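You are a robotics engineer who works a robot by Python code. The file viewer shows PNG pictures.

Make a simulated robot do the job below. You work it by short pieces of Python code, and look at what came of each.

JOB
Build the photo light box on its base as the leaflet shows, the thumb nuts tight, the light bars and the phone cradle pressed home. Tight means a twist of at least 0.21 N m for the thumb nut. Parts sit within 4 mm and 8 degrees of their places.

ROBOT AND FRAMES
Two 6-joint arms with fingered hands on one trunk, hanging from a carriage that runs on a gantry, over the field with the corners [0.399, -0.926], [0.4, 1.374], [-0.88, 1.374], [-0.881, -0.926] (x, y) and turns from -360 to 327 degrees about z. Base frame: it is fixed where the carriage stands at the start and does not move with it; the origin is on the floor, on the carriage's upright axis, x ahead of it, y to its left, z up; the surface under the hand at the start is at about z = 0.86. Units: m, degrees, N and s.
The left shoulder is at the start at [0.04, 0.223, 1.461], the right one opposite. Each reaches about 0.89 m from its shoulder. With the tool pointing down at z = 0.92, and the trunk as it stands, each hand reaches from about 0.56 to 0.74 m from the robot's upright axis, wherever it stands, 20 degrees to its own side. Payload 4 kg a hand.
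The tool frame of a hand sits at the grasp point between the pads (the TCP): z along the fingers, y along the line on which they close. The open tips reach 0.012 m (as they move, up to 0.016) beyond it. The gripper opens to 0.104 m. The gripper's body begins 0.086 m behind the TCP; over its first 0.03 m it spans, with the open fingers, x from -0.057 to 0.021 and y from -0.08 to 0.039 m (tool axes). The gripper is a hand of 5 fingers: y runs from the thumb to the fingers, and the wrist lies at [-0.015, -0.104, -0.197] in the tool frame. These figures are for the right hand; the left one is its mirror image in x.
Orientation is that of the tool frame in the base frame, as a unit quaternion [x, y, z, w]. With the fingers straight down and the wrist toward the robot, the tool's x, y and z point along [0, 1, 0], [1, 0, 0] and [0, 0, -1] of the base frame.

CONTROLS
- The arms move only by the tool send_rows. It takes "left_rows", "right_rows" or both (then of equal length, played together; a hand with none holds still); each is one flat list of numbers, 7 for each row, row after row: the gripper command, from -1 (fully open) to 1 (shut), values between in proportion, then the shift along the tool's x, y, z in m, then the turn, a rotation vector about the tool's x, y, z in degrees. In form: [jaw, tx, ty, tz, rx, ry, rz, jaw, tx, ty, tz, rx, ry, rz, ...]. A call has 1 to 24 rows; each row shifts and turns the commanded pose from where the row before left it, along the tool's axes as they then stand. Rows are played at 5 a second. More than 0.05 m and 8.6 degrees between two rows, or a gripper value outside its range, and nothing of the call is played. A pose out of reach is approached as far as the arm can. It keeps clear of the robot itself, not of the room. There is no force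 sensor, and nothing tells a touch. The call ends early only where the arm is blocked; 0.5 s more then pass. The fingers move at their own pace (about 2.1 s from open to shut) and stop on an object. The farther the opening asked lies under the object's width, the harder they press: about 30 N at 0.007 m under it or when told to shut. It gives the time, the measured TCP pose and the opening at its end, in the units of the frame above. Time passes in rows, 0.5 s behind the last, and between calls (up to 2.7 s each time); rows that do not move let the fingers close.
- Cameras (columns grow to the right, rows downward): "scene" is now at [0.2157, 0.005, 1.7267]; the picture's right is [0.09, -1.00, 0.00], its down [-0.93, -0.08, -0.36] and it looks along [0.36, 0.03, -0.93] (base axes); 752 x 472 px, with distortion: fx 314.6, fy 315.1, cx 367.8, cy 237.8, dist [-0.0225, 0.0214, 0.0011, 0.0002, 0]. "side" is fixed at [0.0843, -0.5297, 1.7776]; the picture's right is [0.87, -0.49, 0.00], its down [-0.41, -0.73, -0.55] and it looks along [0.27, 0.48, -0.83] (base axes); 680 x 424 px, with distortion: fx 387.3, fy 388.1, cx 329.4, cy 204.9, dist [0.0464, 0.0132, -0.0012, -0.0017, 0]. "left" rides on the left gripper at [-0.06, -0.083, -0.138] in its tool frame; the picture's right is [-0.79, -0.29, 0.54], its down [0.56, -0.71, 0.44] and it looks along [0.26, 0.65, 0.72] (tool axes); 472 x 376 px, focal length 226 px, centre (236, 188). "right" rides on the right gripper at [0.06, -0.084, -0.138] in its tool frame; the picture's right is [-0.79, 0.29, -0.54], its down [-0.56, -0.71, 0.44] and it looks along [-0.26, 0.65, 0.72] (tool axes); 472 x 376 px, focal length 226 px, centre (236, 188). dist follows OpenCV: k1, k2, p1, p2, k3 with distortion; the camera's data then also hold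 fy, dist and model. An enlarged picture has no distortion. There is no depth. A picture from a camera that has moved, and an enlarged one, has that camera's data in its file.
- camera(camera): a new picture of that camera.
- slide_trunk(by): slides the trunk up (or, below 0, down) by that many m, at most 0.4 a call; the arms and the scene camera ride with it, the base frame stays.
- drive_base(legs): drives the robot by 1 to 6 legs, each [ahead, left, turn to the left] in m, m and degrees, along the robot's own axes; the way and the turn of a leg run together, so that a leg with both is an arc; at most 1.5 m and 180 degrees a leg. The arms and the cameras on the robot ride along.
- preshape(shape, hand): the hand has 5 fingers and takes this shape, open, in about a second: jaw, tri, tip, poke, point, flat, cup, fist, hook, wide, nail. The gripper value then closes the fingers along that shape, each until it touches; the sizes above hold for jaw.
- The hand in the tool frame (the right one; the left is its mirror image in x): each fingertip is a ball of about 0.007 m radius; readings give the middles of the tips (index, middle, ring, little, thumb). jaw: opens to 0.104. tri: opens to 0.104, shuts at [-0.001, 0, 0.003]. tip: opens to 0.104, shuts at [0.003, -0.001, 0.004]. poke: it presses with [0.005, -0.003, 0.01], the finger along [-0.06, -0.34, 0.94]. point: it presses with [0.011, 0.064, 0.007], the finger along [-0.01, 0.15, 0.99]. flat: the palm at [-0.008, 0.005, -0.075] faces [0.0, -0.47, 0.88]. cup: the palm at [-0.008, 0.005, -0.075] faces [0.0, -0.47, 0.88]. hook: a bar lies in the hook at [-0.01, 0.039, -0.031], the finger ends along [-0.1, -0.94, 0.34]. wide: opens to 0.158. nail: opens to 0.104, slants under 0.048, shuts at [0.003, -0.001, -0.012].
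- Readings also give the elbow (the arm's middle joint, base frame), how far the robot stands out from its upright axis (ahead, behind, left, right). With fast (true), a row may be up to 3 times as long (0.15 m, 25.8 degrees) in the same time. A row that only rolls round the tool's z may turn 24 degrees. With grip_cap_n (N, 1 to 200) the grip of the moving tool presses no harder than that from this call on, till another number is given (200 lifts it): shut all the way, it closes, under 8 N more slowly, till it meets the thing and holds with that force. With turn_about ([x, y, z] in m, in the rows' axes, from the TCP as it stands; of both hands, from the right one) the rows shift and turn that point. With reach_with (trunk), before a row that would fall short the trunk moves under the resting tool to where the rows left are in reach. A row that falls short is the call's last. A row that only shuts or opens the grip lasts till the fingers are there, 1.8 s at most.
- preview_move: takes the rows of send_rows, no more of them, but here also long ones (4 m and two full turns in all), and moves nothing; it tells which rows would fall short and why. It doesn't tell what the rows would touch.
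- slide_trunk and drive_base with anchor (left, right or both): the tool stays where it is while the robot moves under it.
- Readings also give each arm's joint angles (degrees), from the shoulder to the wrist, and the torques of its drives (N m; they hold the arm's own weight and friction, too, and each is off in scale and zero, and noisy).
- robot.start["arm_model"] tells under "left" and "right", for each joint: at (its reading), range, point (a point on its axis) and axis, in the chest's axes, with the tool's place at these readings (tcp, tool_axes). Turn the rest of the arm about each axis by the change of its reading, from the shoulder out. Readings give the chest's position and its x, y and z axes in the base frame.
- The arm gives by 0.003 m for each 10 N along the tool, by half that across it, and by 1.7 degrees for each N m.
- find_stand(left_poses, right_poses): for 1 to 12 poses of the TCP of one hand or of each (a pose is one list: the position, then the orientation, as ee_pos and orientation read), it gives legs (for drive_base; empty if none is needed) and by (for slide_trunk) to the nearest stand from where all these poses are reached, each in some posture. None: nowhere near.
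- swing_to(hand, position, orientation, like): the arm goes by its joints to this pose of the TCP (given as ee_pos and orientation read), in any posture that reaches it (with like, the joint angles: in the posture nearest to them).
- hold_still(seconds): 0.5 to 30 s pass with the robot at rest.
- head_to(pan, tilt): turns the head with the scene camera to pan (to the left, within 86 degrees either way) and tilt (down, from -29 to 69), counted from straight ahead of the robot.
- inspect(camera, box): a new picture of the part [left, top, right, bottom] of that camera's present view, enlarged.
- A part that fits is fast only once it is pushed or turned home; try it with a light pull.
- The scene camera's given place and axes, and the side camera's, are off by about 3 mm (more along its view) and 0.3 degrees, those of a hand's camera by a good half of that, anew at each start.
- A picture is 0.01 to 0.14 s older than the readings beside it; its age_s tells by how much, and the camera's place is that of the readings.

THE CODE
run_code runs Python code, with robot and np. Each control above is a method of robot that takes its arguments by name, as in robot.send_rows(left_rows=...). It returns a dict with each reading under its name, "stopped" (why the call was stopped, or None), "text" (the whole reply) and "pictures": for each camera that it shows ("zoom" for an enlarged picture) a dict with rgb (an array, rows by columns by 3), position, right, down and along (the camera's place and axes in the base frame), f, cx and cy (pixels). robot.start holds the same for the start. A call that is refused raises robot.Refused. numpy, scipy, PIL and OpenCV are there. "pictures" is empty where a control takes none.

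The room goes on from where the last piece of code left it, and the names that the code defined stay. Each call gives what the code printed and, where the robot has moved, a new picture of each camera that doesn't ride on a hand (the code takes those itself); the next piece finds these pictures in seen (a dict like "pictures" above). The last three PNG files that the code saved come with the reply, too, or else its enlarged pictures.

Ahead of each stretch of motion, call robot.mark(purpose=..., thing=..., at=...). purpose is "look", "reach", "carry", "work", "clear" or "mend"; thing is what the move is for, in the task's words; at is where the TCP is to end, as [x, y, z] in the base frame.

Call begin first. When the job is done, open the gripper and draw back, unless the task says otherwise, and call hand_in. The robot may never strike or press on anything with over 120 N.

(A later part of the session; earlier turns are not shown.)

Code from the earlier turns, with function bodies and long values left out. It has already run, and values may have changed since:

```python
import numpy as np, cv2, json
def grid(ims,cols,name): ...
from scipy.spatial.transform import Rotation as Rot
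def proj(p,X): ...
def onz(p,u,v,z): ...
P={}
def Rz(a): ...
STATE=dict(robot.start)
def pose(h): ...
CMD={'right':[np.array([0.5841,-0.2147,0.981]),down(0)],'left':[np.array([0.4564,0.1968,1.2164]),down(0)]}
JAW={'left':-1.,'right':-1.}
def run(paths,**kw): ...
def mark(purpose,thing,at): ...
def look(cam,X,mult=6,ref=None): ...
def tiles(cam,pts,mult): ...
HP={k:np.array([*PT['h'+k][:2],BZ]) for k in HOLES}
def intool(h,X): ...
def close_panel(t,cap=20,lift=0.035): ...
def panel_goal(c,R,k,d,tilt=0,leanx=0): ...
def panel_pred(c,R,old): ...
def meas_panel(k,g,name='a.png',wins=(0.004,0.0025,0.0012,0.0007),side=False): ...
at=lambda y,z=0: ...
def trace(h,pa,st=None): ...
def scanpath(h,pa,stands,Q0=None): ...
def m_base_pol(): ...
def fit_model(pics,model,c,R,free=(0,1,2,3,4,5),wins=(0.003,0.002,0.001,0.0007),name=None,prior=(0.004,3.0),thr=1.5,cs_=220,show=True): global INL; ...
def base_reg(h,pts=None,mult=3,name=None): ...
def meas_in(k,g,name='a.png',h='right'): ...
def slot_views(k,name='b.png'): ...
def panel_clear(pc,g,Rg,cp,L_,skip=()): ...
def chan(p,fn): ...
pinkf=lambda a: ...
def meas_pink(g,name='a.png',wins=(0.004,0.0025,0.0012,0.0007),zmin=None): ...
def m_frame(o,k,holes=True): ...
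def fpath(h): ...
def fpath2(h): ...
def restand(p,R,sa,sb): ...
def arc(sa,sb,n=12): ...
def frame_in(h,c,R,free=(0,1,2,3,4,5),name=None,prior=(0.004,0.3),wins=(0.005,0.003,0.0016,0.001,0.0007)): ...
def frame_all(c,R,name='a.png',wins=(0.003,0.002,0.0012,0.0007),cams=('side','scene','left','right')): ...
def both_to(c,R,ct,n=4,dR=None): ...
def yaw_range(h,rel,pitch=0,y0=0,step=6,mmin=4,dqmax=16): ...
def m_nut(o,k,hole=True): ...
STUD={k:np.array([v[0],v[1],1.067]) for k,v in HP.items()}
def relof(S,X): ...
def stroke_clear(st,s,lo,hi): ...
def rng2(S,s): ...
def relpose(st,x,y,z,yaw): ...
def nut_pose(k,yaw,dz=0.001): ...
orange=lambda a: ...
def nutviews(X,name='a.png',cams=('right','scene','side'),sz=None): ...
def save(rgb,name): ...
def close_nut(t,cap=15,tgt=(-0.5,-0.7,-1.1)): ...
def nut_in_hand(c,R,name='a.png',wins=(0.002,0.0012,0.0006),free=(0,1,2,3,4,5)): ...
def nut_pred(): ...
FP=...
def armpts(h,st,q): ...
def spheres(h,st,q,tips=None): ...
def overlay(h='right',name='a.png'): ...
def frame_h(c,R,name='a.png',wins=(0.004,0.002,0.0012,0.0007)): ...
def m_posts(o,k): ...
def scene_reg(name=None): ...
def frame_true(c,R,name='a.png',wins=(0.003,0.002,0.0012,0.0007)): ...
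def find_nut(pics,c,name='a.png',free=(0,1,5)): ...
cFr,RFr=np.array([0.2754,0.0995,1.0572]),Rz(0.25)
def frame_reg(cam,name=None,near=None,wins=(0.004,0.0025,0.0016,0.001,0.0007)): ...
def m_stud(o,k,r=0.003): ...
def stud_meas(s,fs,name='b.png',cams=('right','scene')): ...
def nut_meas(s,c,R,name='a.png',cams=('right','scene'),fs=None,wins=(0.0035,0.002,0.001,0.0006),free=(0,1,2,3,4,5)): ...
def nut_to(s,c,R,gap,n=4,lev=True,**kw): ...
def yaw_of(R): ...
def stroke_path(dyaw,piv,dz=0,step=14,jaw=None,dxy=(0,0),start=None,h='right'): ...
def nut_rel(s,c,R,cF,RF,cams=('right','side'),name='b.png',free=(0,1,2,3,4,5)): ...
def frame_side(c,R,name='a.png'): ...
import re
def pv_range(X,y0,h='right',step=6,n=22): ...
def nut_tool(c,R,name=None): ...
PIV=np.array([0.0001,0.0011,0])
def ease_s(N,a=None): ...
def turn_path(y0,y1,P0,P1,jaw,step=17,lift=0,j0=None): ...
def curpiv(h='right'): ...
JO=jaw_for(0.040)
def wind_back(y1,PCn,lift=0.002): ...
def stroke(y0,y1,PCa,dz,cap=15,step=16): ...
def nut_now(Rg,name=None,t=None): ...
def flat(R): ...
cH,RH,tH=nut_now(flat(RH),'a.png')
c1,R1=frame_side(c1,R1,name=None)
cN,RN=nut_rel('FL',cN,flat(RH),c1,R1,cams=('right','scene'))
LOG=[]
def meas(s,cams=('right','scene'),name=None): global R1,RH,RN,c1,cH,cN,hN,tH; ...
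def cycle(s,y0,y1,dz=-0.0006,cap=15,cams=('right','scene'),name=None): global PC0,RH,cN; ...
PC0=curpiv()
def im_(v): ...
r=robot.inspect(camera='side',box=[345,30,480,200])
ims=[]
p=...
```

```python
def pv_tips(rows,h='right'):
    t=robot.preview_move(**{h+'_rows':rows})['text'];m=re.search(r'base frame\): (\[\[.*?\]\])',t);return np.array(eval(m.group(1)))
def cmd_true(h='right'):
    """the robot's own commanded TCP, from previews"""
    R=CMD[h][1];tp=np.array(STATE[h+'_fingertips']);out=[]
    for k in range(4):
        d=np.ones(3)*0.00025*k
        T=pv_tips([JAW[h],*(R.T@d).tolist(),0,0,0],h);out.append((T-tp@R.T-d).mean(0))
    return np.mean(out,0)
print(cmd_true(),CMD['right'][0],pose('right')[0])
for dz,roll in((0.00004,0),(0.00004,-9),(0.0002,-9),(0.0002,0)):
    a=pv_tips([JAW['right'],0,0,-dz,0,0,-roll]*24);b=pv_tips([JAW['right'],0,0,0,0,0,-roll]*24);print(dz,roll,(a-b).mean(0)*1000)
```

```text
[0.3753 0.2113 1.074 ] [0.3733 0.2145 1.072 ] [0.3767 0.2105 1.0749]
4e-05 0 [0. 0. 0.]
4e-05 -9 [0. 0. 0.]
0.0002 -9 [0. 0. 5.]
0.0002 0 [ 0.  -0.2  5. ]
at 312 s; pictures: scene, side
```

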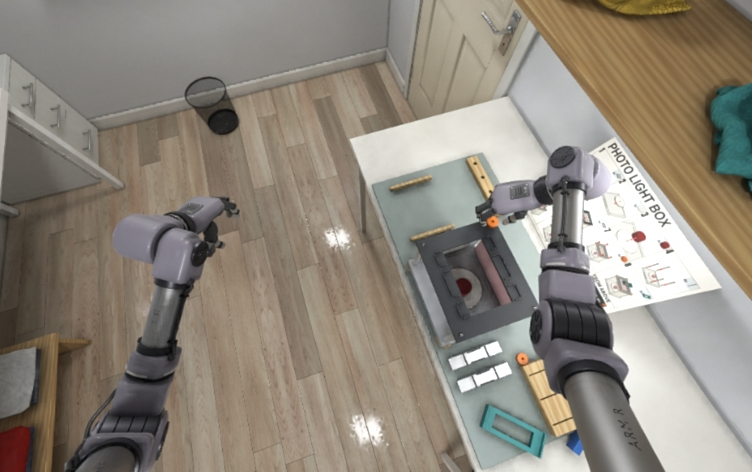

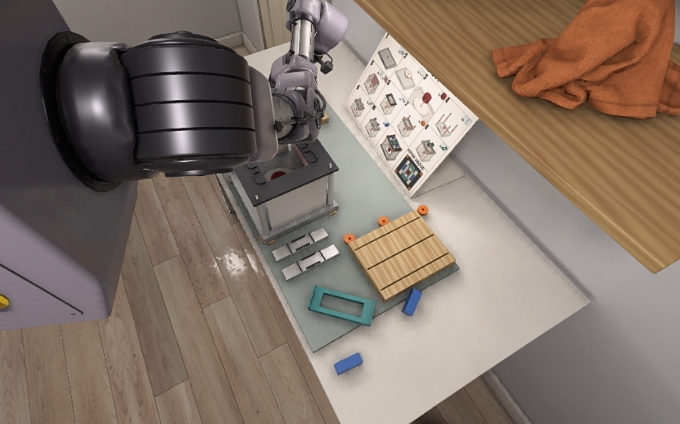

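```python
def rows_of(h,path):
    p,R=CMD[h];out=[];p=np.array(p,float)
    for p2,R2,j in path:
        t=np.round(R.T@(p2-p),4);w=np.round(np.degrees(Rot.from_matrix(R.T@R2).as_rotvec()),2)
        out+=[float(np.clip(j,-1,1)),*t.tolist(),*w.tolist()];p=p+R@t;R=R@Rot.from_rotvec(np.radians(w)).as_matrix()
    return out
CMD['right'][0]=cmd_true()
TG=np.array([0.5,-1.2,-1.0])
def stroke(y0,y1,PCa,push,dz,cap=15,step=16):
    p0,R0_=CMD['right'];p1=PCa-R0_@PIV;mv=np.linalg.norm(p1-p0)>0.0009
    if not mv:p1=p0
    pa=([(p1,R0_,JO)] if mv else [])+[(p1,R0_,1.0)]
    tp=turn_path(y0,y1,PCa,PCa+[0,0,dz],1.0,step=step)
    tp=[(p-[0,0,push*min(1,(i+1)/1.5)],R,j) for i,(p,R,j) in enumerate(tp)]
    pa+=tp
    mark('work','thumb nut',pa[-1][0]);r=run({'right':pa},grip_cap_n=cap);print('torques',STATE['right_joint torques'][4:],STATE['right_joint torques'][0]);return r
PC0=curpiv()+CMD['right'][1]@(tH-TG)/1000;print(PC0)
stroke(157,-53,PC0,0.003,-0.0006,cap=18)
print(STATE['right_fingertips'])
cH,RH,tH=nut_now(flat(Rz(-210)@RH),'a.png')
c1,R1=frame_side(c1,R1,name=None)
cN,RN=nut_rel('FL',cN-[0,0,0.0005],flat(RH),c1,R1)
```

```text
[0.3701 0.2118 1.0745]
right tcp [0.3707 0.2132 1.0738] err mm [1.3 0.6 2.9] deg [ 0.25 -0.4   0.09] open 0.0219 q [  43.9   -8.8   36.8  -36.4 -103.1  125.6] t 316.6
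torques [-0.4, -0.41, -0.11] 15.92
[[0.0075, 0.0187, 0.0047], [-0.0097, 0.0171, 0.0031], [-0.0272, -0.0044, -0.0657], [-0.0429, -0.0062, -0.0708], [0.0001, -0.019, 0.0032]]
nut in tool [-0.09 -0.38 -1.55] angle -68.5 inl 58
fit [0.2757 0.0993 1.0572] rot [ 0.    0.   -0.23] ['150/378', '95/378', '145/378']
frame - base centre mm [-0.4  0.6] yaw -0.23
  camera off by [0.4 1.3 0.6] [0.02 0.18 0.22]
  inliers 180
  camera off by [ 0.5  1.1 -1.5] [0.03 0.02 0.02]
  inliers 736
fit [0.3697 0.2122 1.074 ] rot [  0.27   0.15 -69.35] ['58/74', '35/74']
nut bottom above frame mm 2.79 xy - HP [-1.3 -1.1] angle -69.3
at 317 s; pictures: scene, side, a.png, b.png
```

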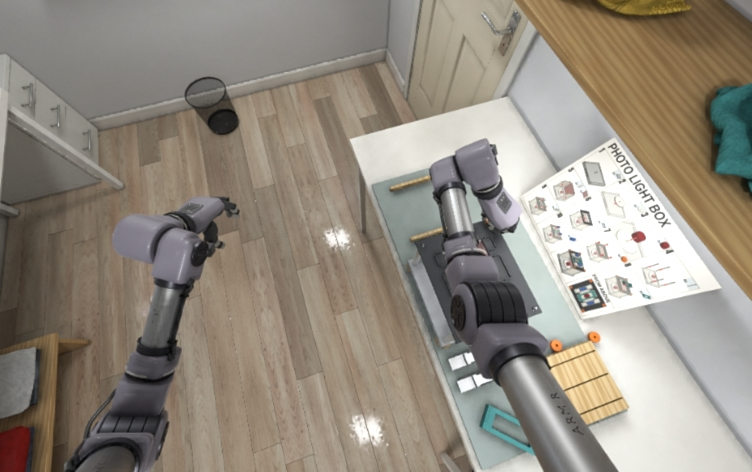

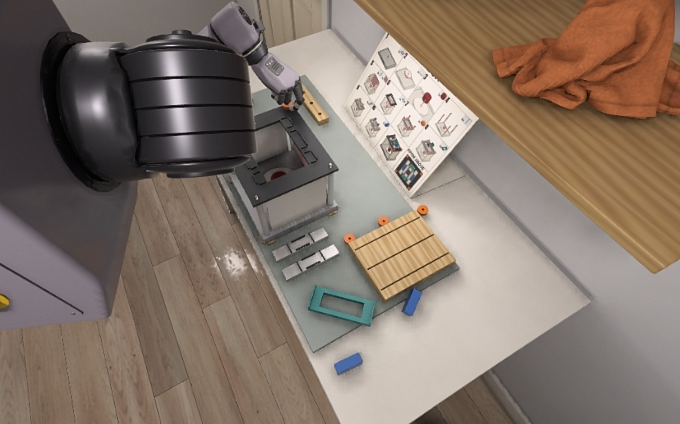

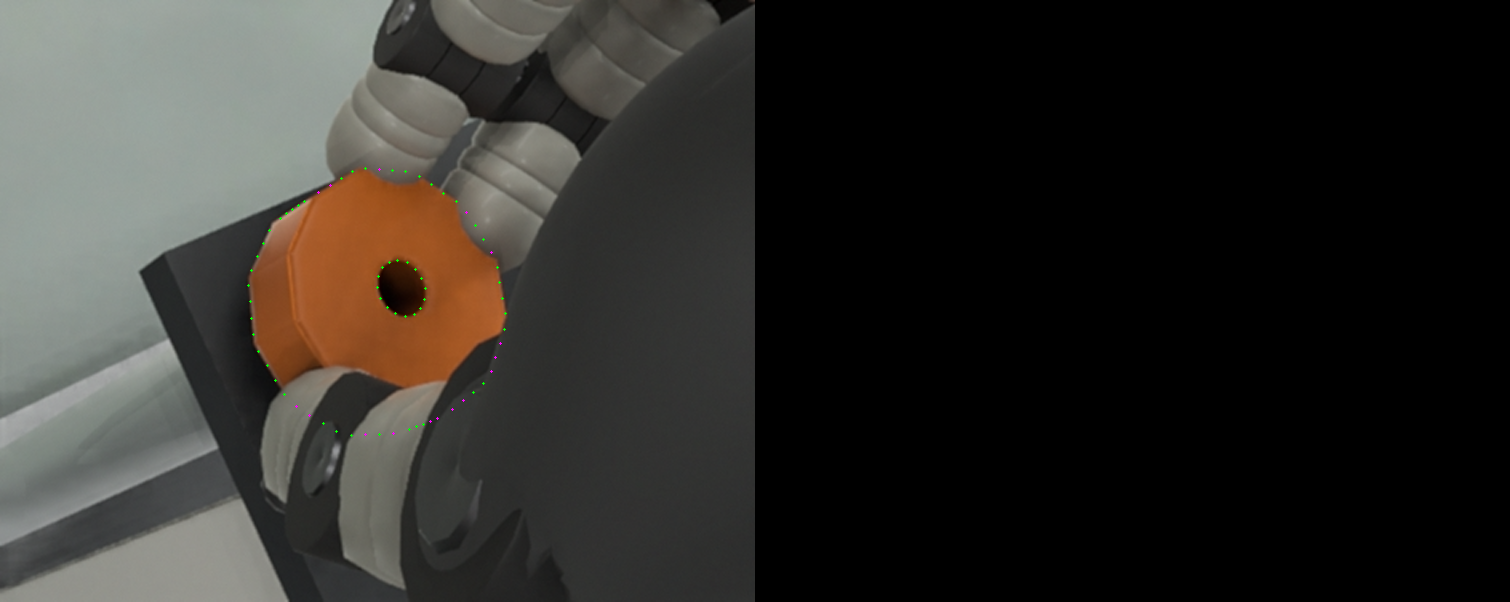

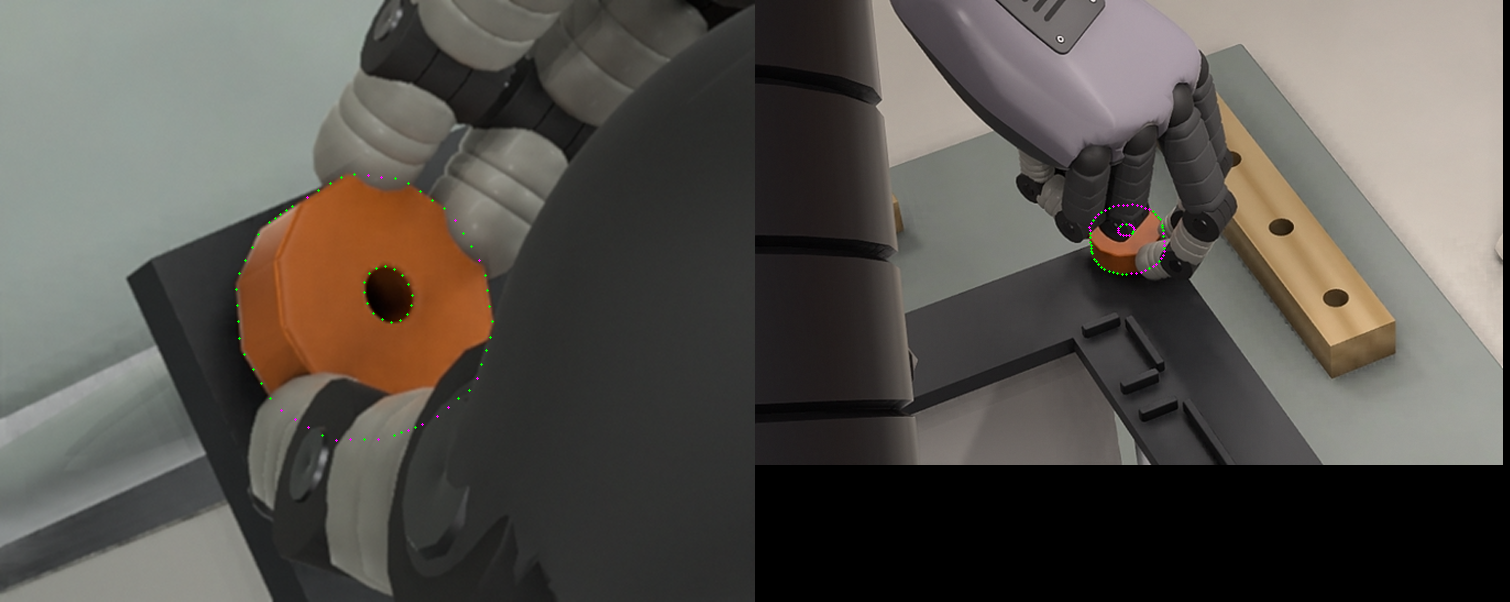

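```python
def wind_back(y1,PCn,lift=0.002,unload=0.003):
    p0,R0_=CMD['right'];y0=yaw_of(R0_)
    while y0>y1:y0-=360
    p1=p0+[0,0,unload]
    pa=([(p1,R0_,1.0)] if unload else [])+[(p1,R0_,JO)]+turn_path(y0,y1,p1+R0_@PIV,PCn,JO,step=20,lift=lift)
    mark('work','thumb nut',pa[-1][0]);return run({'right':pa})
def recentre(g=0.7):
    global PC0
    d=CMD['right'][1]@(tH-TG)/1000;PC0=curpiv()+g*d
def cycle(s,y0,y1,dz=-0.0008,cap=18,push=0.003,cams=('right','scene'),name=None):
    global PC0,RH,cN
    stroke(y0,y1,PC0,push,dz,cap=cap);PC0=PC0+[0,0,dz];wind_back(y0,PC0,unload=push)
    RH=Rz(y1-y0)@RH;cN=cN+[0,0,dz];meas(s,cams,name);recentre()
PC0=PC0+[0.001,0.001,-0.0008]
wind_back(157,PC0);meas('FL');recentre()
cycle('FL',157,-53,push=0.0035,name='b.png')
print(LOG)
```

```text
right tcp [0.3726 0.2135 1.0752] err mm [0.4 1.1 1.5] deg [ 0.29 -0.22  0.25] open 0.0416 q [ 40.3  12.3  55.7  46.5 -99.6 -92.2] t 320.8
nut in tool [ 2.28 -2.19  0.43] angle -68.7 inl 68
  camera off by [ 5.1 -2.1 -0.2] [ 0.19  0.03 -0.65]
  inliers 282
  camera off by [ 1.3  0.1 -1.2] [ 0.01 -0.05 -0.02]
  inliers 847
fit [0.3696 0.2121 1.0743] rot [  0.08   0.09 -69.33] ['68/74', '65/74']
nut bottom above frame mm 3.14 xy - HP [-1.4 -1.2] angle -69.3
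right tcp [0.3715 0.2132 1.0694] err mm [1. 1. 1.] deg [ 0.18 -0.18  0.09] open 0.0222 q [  44.3   -8.6   35.6  -36.  -102.4  125.9] t 325.1
torques [-0.44, -0.29, 0.01] 15.53
right tcp [0.373  0.2113 1.072 ] err mm [0.7 0.3 0.1] deg [ 0.13 -0.19  0.16] open 0.0397 q [ 40.1  12.3  55.7  46.6 -99.5 -92.3] t 329.4
nut in tool [-0.4  -1.61 -1.26] angle 82.2 inl 61
  camera off by [ 4.9 -0.8 -0.8] [ 0.24 -0.14 -0.12]
  inliers 266
  camera off by [ 1.3 -0.1 -1.3] [ 0.02 -0.06 -0.04]
  inliers 852
fit [0.3696 0.2121 1.0738] rot [ 0.25 -0.03 82.46] ['63/74', '61/74']
nut bottom above frame mm 2.58 xy - HP [-1.4 -1.2] angle 82.5
[('FL', 295.3, np.float64(4.03), np.float64(-158.0)), ('FL', 303.7, np.float64(3.92), np.float64(-8.1)), ('FL', 312.0, np.float64(3.62), np.float64(-218.5)), ('FL', 320.8, np.float64(3.14), np.float64(-68.7)), ('FL', 329.4, np.float64(2.58), np.float64(82.2))]
at 329 s; pictures: scene, side, b.png
```

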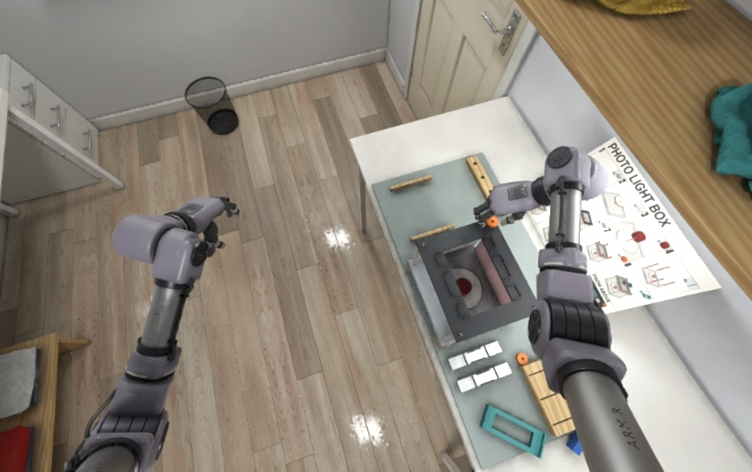

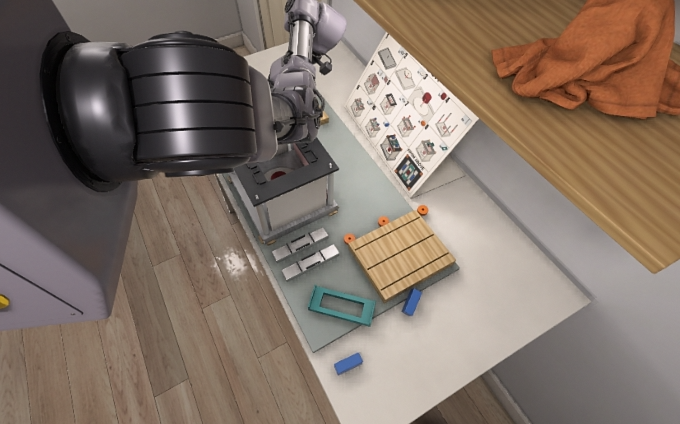

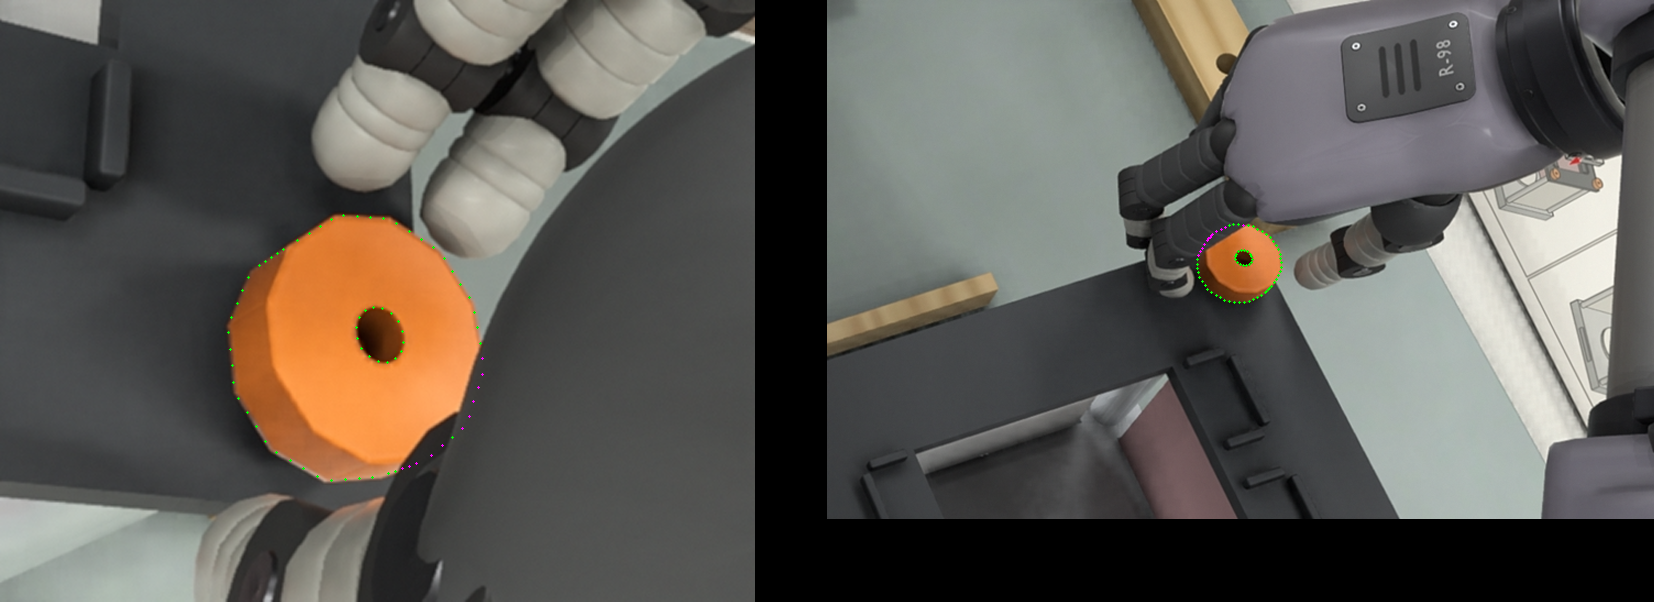

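```python
TG=np.array([0.2,-0.9,0.3]);recentre(1.0)
for i in range(3):cycle('FL',157,-53,dz=-0.0006,cap=22,push=0.0022,name='b.png' if i==2 else None)
print([(l[2],l[3]) for l in LOG])
```

```text
right tcp [0.3716 0.2141 1.0726] err mm [0.2 1.7 1.9] deg [ 0.29 -0.14 -0.06] open 0.0207 q [  44.5   -8.5   35.8  -35.8 -102.9  125.8] t 334.1
torques [-0.54, -0.49, -0.01] 15.78
right tcp [0.3722 0.2111 1.0733] err mm [-1.  -0.2  0.4] deg [ 0.19 -0.29  0.16] open 0.0409 q [ 39.9  12.4  56.2  46.6 -99.7 -92.1] t 338.4
nut in tool [ 0.06 -2.01  0.24] angle -127.9 inl 70
  camera off by [ 3.5 -1.6 -0.2] [ 0.27 -0.14 -0.14]
  inliers 268
  camera off by [ 0.3 -0.6 -1.4] [ 0.02 -0.05 -0.1 ]
  inliers 854
fit [0.3705 0.2121 1.0732] rot [   0.27    0.34 -128.35] ['71/74', '55/74']
nut bottom above frame mm 1.97 xy - HP [-0.5 -1.2] angle -128.3
right tcp [0.3727 0.2126 1.0722] err mm [0.5 0.4 2.1] deg [ 0.44 -0.22  0.09] open 0.0215 q [  44.1   -8.5   36.5  -36.  -102.8  125.6] t 342.8
torques [-0.47, -0.39, -0.03] 15.86
right tcp [0.3752 0.211  1.073 ] err mm [ 1.2 -0.1  0.7] deg [0.32 0.35 0.41] open 0.0409 q [ 40.1  12.6  55.5  47.2 -99.5 -92.6] t 347.0
nut in tool [1.62 0.25 0.09] angle 21.9 inl 68
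  camera off by [ 4.1 -2.4  0.1] [ 0.14 -0.29 -0.29]
  inliers 274
  camera off by [ 0.7 -0.5 -1.2] [ 0.03 -0.04 -0.12]
  inliers 862
fit [0.3704 0.2121 1.0727] rot [ 0.34  0.1  20.82] ['70/74', '58/74']
nut bottom above frame mm 1.46 xy - HP [-0.6 -1.2] angle 20.8
right tcp [0.3727 0.2121 1.0712] err mm [1.7 0.5 1.5] deg [ 0.33 -0.25 -0.17] open 0.0215 q [  44.1   -8.5   36.2  -36.  -102.7  125.8] t 351.5
torques [-0.6, -0.61, -0.01] 15.02
right tcp [0.3743 0.21   1.0713] err mm [ 1.5 -0.5 -0.6] deg [ 0.29 -0.22 -0.  ] open 0.0406 q [ 39.5  12.5  56.7  46.9 -99.6 -92. ] t 355.7
nut in tool [-2.23 -0.13 -1.73] angle 171.9 inl 62
  camera off by [5.4 0.3 0.6] [ 0.27 -0.15 -0.01]
  inliers 271
  camera off by [ 1.4 -0.3 -1.5] [ 0.03 -0.04 -0.07]
  inliers 854
fit [0.3696 0.2122 1.0723] rot [  0.45  -0.08 172.64] ['64/74', '55/74']
nut bottom above frame mm 1.11 xy - HP [-1.5 -1.2] angle 172.6
[(np.float64(4.03), np.float64(-158.0)), (np.float64(3.92), np.float64(-8.1)), (np.float64(3.62), np.float64(-218.5)), (np.float64(3.14), np.float64(-68.7)), (np.float64(2.58), np.float64(82.2)), (np.float64(1.97), np.float64(-127.9)), (np.float64(1.46), np.float64(21.9)), (np.float64(1.11), np.float64(-188.1))]
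at 356 s; pictures: scene, side, b.png
```

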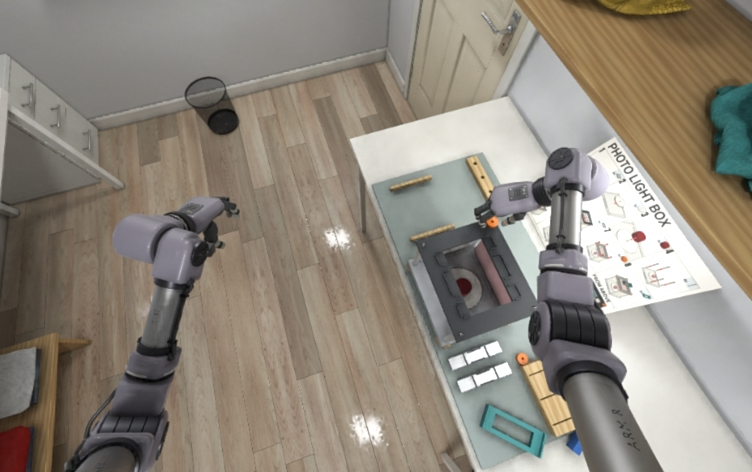

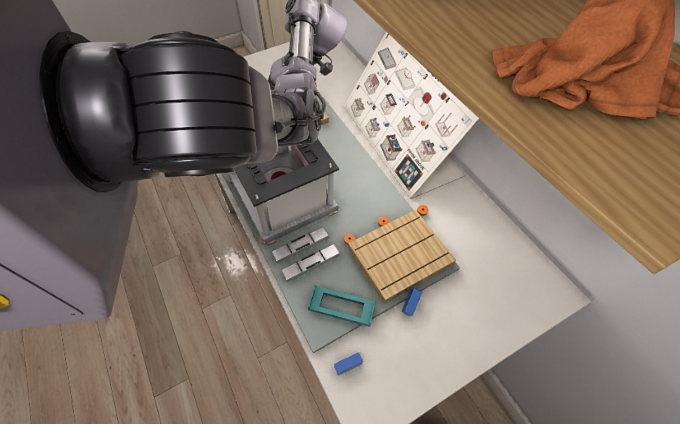

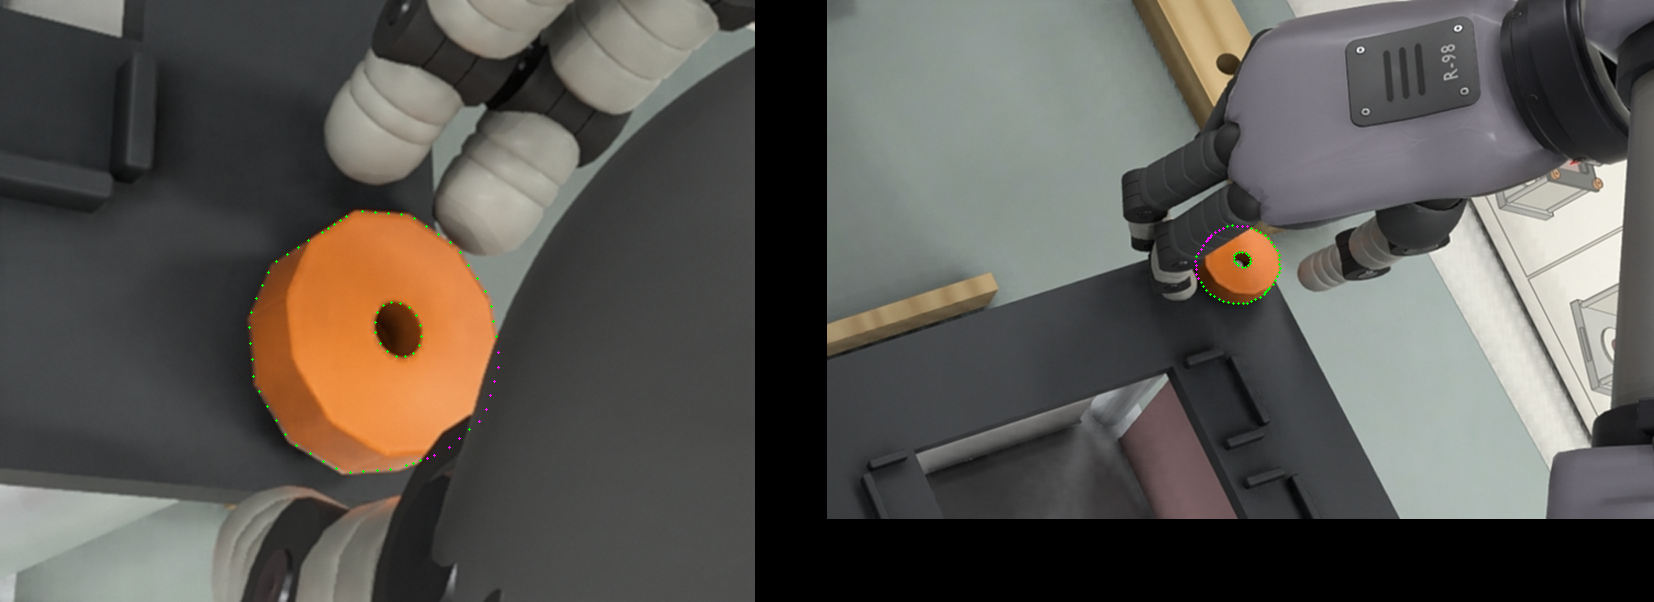

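```python
PC0=np.r_[0.3712,0.2118,PC0[2]+0.0002];print(PC0)
cycle('FL',157,-53,dz=-0.0006,cap=20,push=0.0025,name='b.png');recentre(0.4)
print([(l[2],l[3]) for l in LOG],PC0)
```

```text
[0.3712 0.2118 1.0735]
right tcp [0.3735 0.2137 1.0725] err mm [3.  1.1 2.1] deg [ 0.51 -0.43  0.45] open 0.0214 q [  44.    -8.6   36.6  -36.4 -102.5  125.3] t 360.1
torques [-0.37, -1.9, 0.07] 14.48
right tcp [0.3736 0.2123 1.0737] err mm [1.3 0.8 0.8] deg [ 0.29 -0.22 -0.  ] open 0.0402 q [ 40.   12.3  56.1  46.7 -99.4 -92. ] t 364.3
nut in tool [2.1  1.47 2.12] angle -36.9 inl 67
  camera off by [ 0.1 -1.5  0.1] [ 0.2  -0.27 -0.09]
  inliers 271
  camera off by [-0.8 -0.1 -1.8] [-0.01 -0.08  0.08]
  inliers 860
fit [0.3713 0.2125 1.072 ] rot [  0.11   0.1  -34.32] ['67/74', '57/74']
nut bottom above frame mm 0.77 xy - HP [ 0.4 -0.8] angle -34.3
[(np.float64(4.03), np.float64(-158.0)), (np.float64(3.92), np.float64(-8.1)), (np.float64(3.62), np.float64(-218.5)), (np.float64(3.14), np.float64(-68.7)), (np.float64(2.58), np.float64(82.2)), (np.float64(1.97), np.float64(-127.9)), (np.float64(1.46), np.float64(21.9)), (np.float64(1.11), np.float64(-188.1)), (np.float64(0.77), np.float64(-36.9))] [0.37   0.2115 1.0721]
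at 364 s; pictures: scene, side, b.png
```

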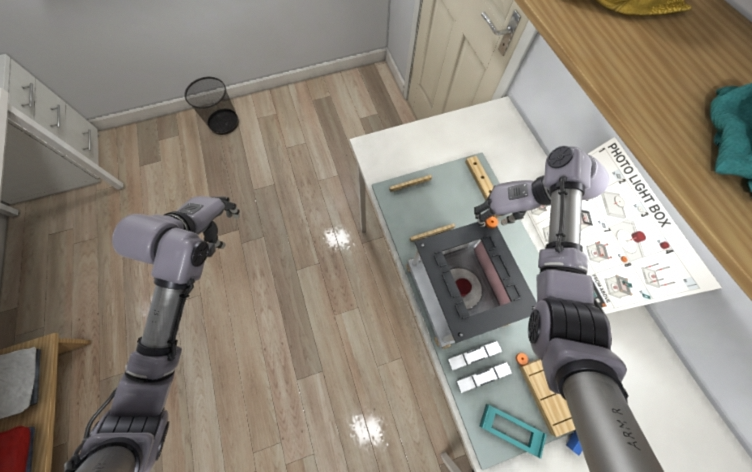

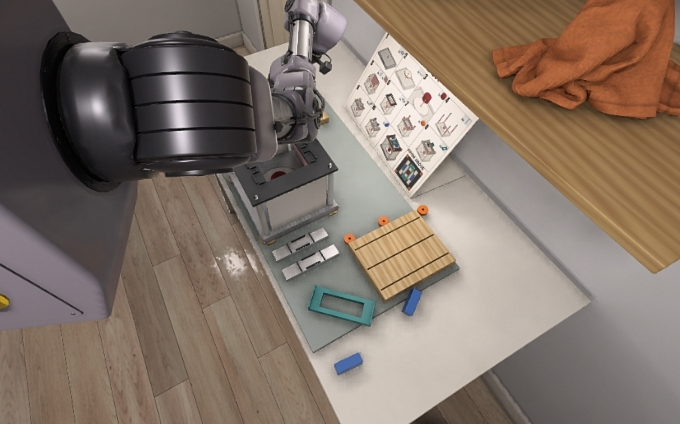

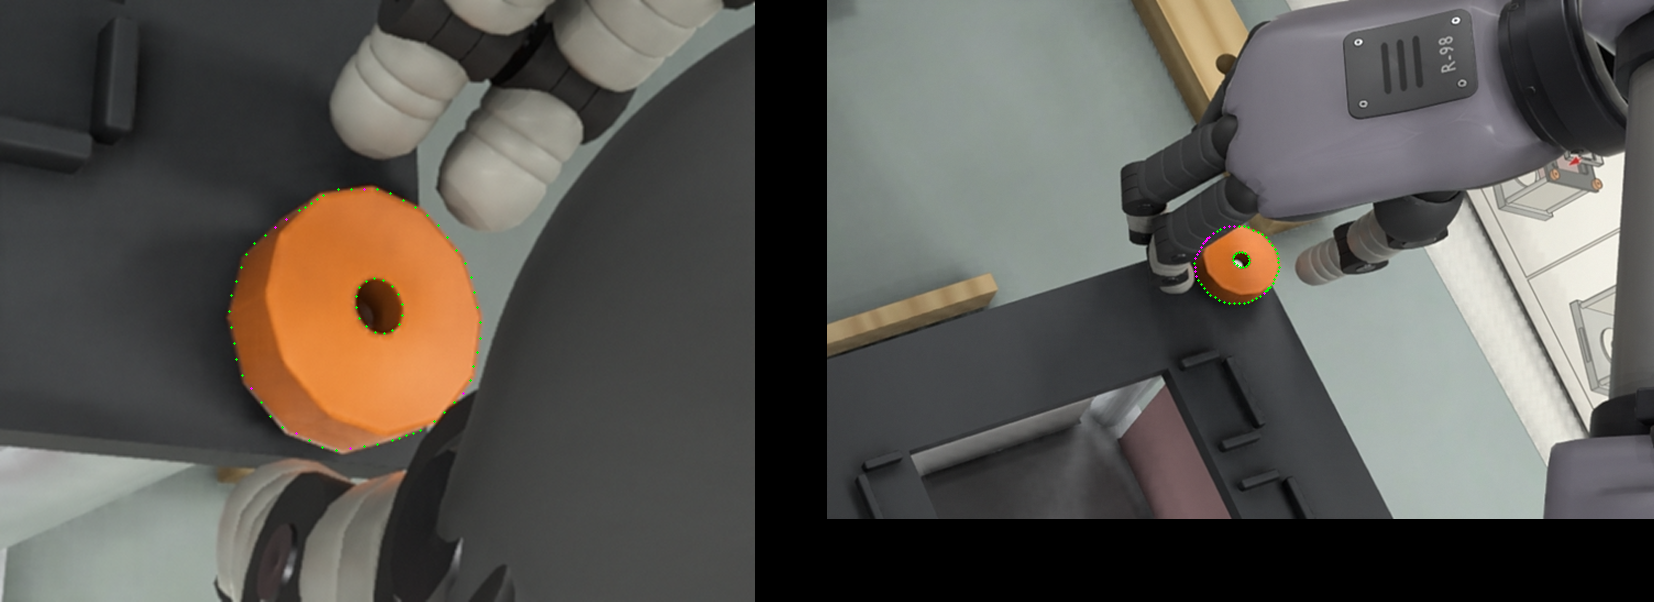

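```python
def nut_angle(c,cam='right',name=None,f=None):
    p=look(cam,c-[0,0,0.003],4 if cam in('right','left') else 6);best=None
    if f:p=f(p)
    for a in np.arange(0,30,5.):
        c2,R2=fit_model([p],m_nut,c,Rz(a),free=(0,1,2,5),wins=(0.0015,0.001,0.0006),prior=(0.002,6),show=False)
        sc=INL
        if best is None or sc>best[0]:best=(sc,c2,R2)
    c2,R2=fit_model([p],m_nut,best[1],best[2],free=(0,1,2,5),wins=(0.001,0.0006),prior=(0.002,6),show=False,name=name)
    a=np.degrees(np.arctan2(R2[1,0],R2[0,0]))%30
    print('nut angle mod 30:',round(a,1),'rel. to hand',round((yaw_of(pose('right')[1])-a)%30,1),'in tool',(intool('right',c2)*1000).round(1),'inl',INL);return c2,R2
cH,RH=nut_angle(cH,name='a.png')
c1,R1=frame_side(c1,R1,name='b.png')
```

```text
nut angle mod 30: 2.0 rel. to hand 5.0 in tool [2.3 1.1 1.6] inl 73
fit [0.2751 0.1003 1.0572] rot [ 0.    0.   -0.37] ['123/378', '43/378', '132/378']
frame - base centre mm [-1.1  1.6] yaw -0.37
at 364 s; pictures: a.png, b.png
```

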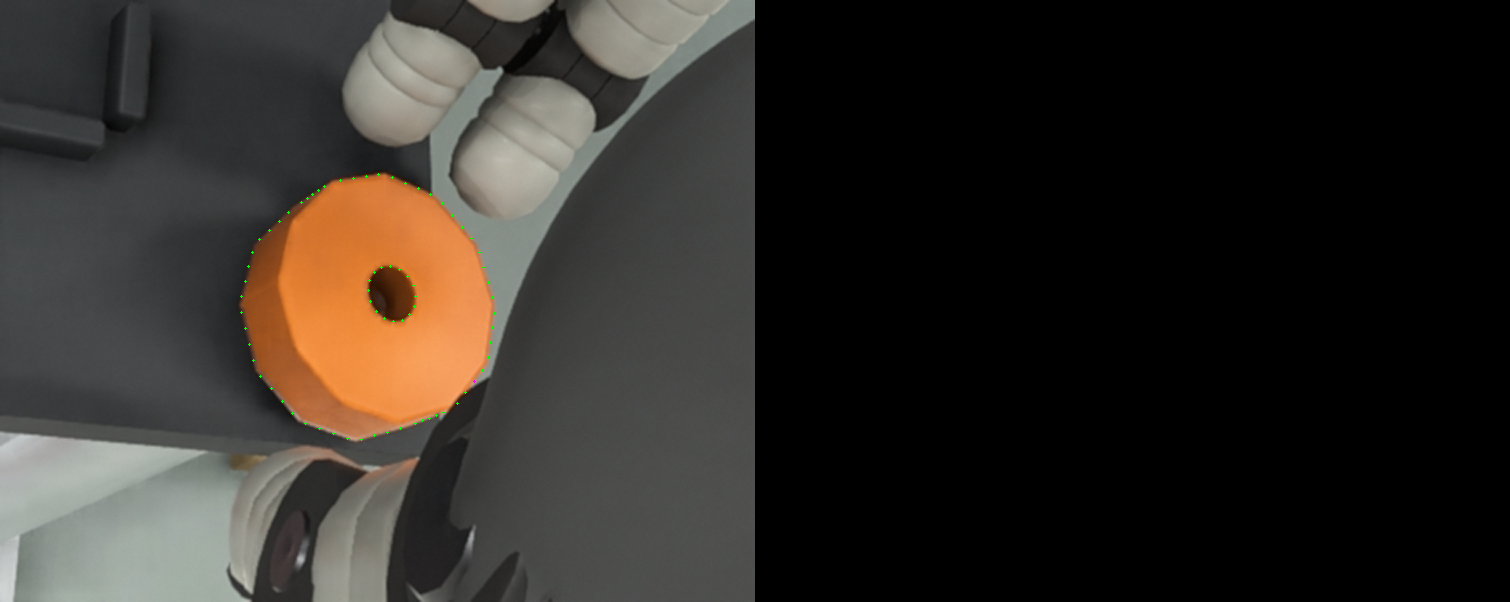

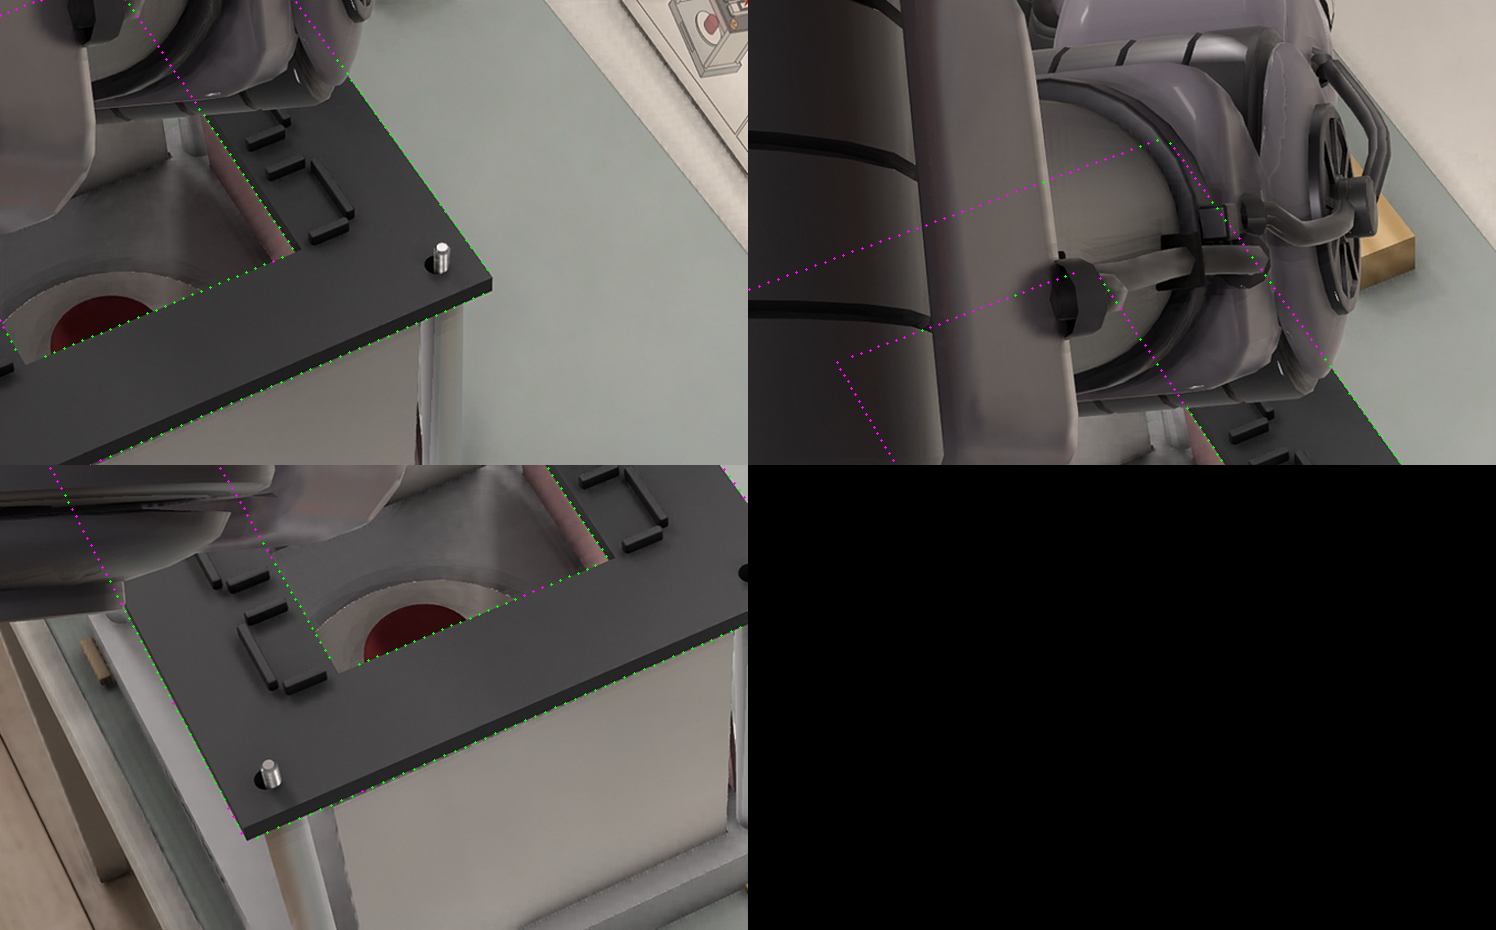

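```python
r=robot.camera(camera='right');print([k for k in r.keys()])
tH=intool('right',cH)*1000
TG=np.array([0.2,-0.6,-0.8]);recentre(0.8);print(PC0)
p0,R0_=CMD['right'];p1=PC0-R0_@PIV
mark('work','thumb nut',p1)
run({'right':[(p1,R0_,JO),(p1,R0_,1.0)]},grip_cap_n=200)
T0=np.array(STATE['right_joint torques']);print(T0,STATE['right_fingertips'])
cH,RH=nut_angle(pose('right')[0]+pose('right')[1]@TG/1000)
run({'right':turn_path(157,132,PC0,PC0-[0,0,0.0005],1.0,step=8)})
T1=np.array(STATE['right_joint torques']);print(T1,T1-T0,STATE['right_fingertips'])
cH,RH=nut_angle(pose('right')[0]+pose('right')[1]@TG/1000,name='a.png')
```

```text
['stopped', 'text', 'taken', 'pictures']
[0.3693 0.2108 1.071 ]
right tcp [0.3707 0.2096 1.0714] err mm [ 0.4 -0.9  0.4] deg [ 0.1   0.06 -0.16] open 0.0187 q [ 39.5  12.3  56.5  46.7 -99.3 -91.7] t 366.1
[17.39  3.99  0.27  7.4   0.01  0.14 -0.06] [[0.0067, 0.0152, 0.0036], [-0.0101, 0.0164, 0.0035], [-0.0256, -0.0076, -0.0617], [-0.0418, -0.0089, -0.0665], [0.0005, -0.0202, 0.0026]]
nut angle mod 30: 9.9 rel. to hand 26.9 in tool [-1.7  0.6  1.2] inl 29
right tcp [0.3702 0.21   1.0714] err mm [ 0.1 -0.1  0.9] deg [0.13 0.3  0.56] open 0.0163 q [ 28.7  13.8  73.8  46.9 -88.6 -66.1] t 367.6
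[15.41  5.2  -0.48  7.05 -0.39  0.64  0.22] [-1.98  1.21 -0.75 -0.35 -0.4   0.5   0.28] [[0.0064, 0.0128, 0.003], [-0.0101, 0.0164, 0.0035], [-0.0273, -0.0041, -0.0647], [-0.0429, -0.0065, -0.071], [-0.0063, -0.0198, 0.0023]]
nut angle mod 30: 9.3 rel. to hand 3.3 in tool [ 2.  -3.  -4.2] inl 29
at 368 s; pictures: scene, side, a.png
```

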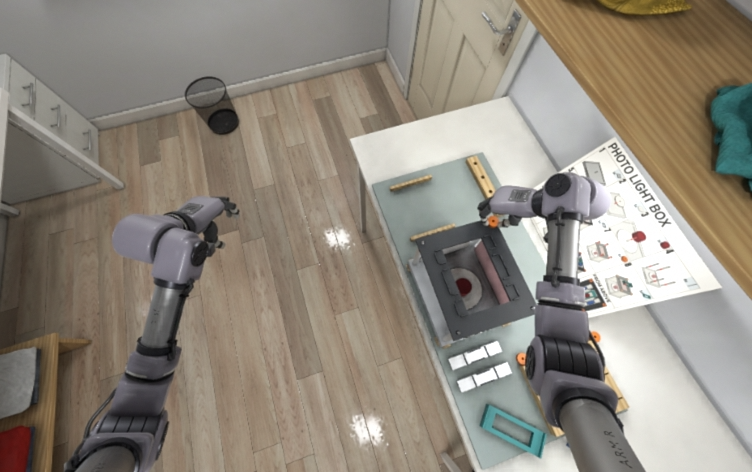

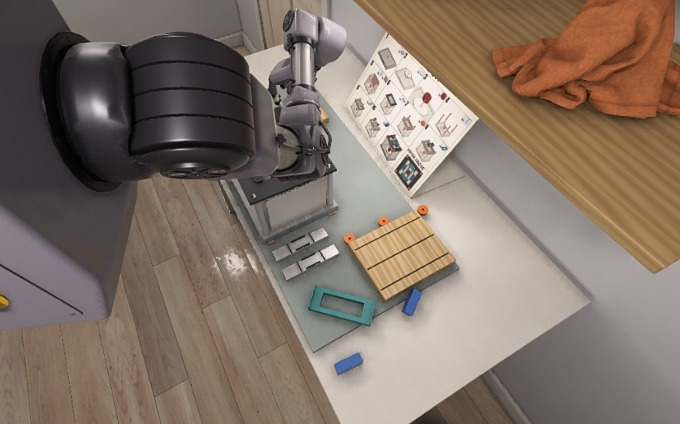

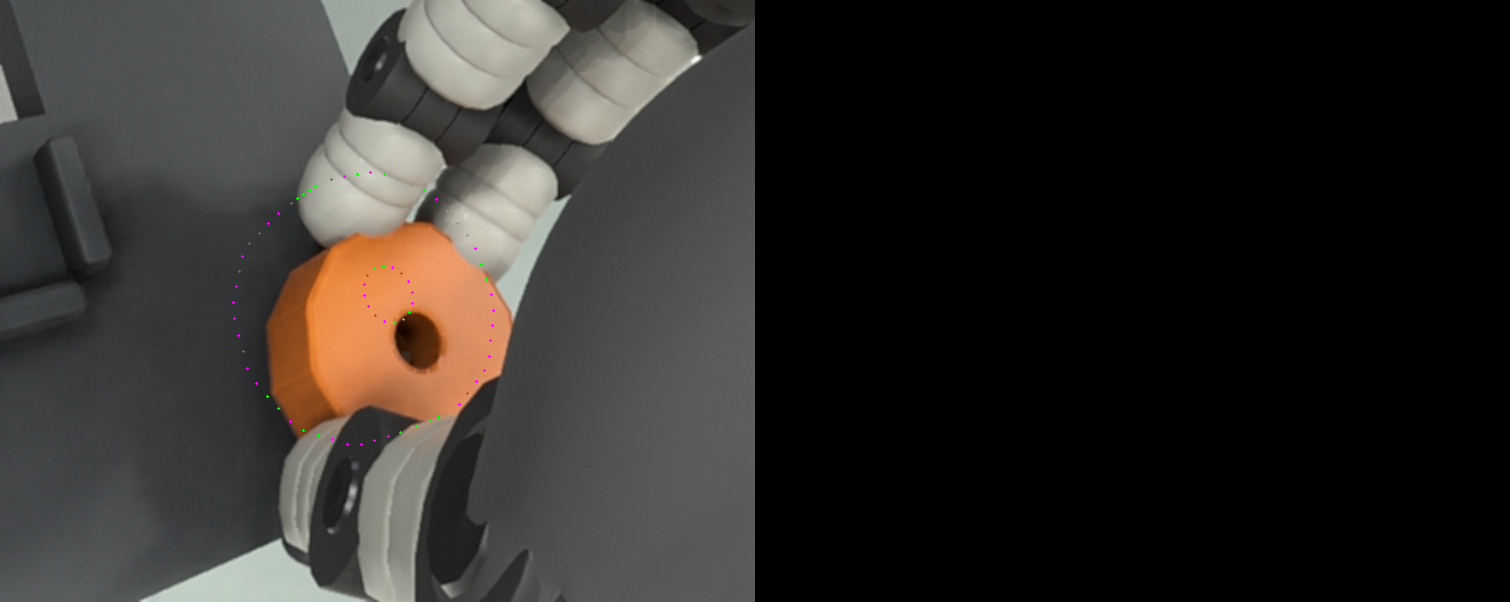

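```python
def nut_blob(c,cam='right'):
    """first guess of the nut's top centre from its dark hole inside the orange blob"""
    p=look(cam,c,4 if cam in('right','left') else 6);im=p['rgb'].astype(np.float32)
    r_,g_,b_=im[...,0],im[...,1],im[...,2]
    org=((r_>1.3*g_)&(r_>1.9*b_)&(r_>70)).astype(np.uint8);org=cv2.morphologyEx(org,cv2.MORPH_OPEN,np.ones((3,3),np.uint8))
    n,lab,stt,cen=cv2.connectedComponentsWithStats(org);u0=proj(p,c)[0]
    k=1+np.argmin([np.linalg.norm(cen[i]-u0)+(1e4 if stt[i,4]<400 else 0) for i in range(1,n)])
    hull=cv2.convexHull(np.argwhere(lab==k)[:,::-1].astype(np.int32));m=np.zeros_like(org);cv2.fillConvexPoly(m,hull,1)
    dt=cv2.distanceTransform(m,cv2.DIST_L2,3);sc=p['f']/((c-p['position'])@p['along'])
    g=cv2.GaussianBlur(r_,(0,0),0.0016*sc);g[(dt<0.007*sc)]=999
    g[cv2.GaussianBlur((r_>1.15*g_).astype(np.float32),(0,0),0.004*sc)<0.6]=999
    v,u=np.unravel_index(g.argmin(),g.shape);return onz(p,u+0.5,v+0.5,c[2])
cg=nut_blob(pose('right')[0]);print(cg,intool('right',cg)*1000)
cH,RH=nut_angle(cg,name='a.png')
c1,R1=frame_side(c1,R1,name='b.png')
```

```text
[0.3764 0.2106 1.0714] [-5.0084 -3.7815 -0.031 ]
nut angle mod 30: 25.0 rel. to hand 17.6 in tool [-5.  -4.1 -1. ] inl 49
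fit [0.2755 0.1038 1.0572] rot [ 0.    0.   -2.16] ['71/378', '22/378', '91/378']
frame - base centre mm [-0.7  5.2] yaw -2.16
at 368 s; pictures: a.png, b.png
```

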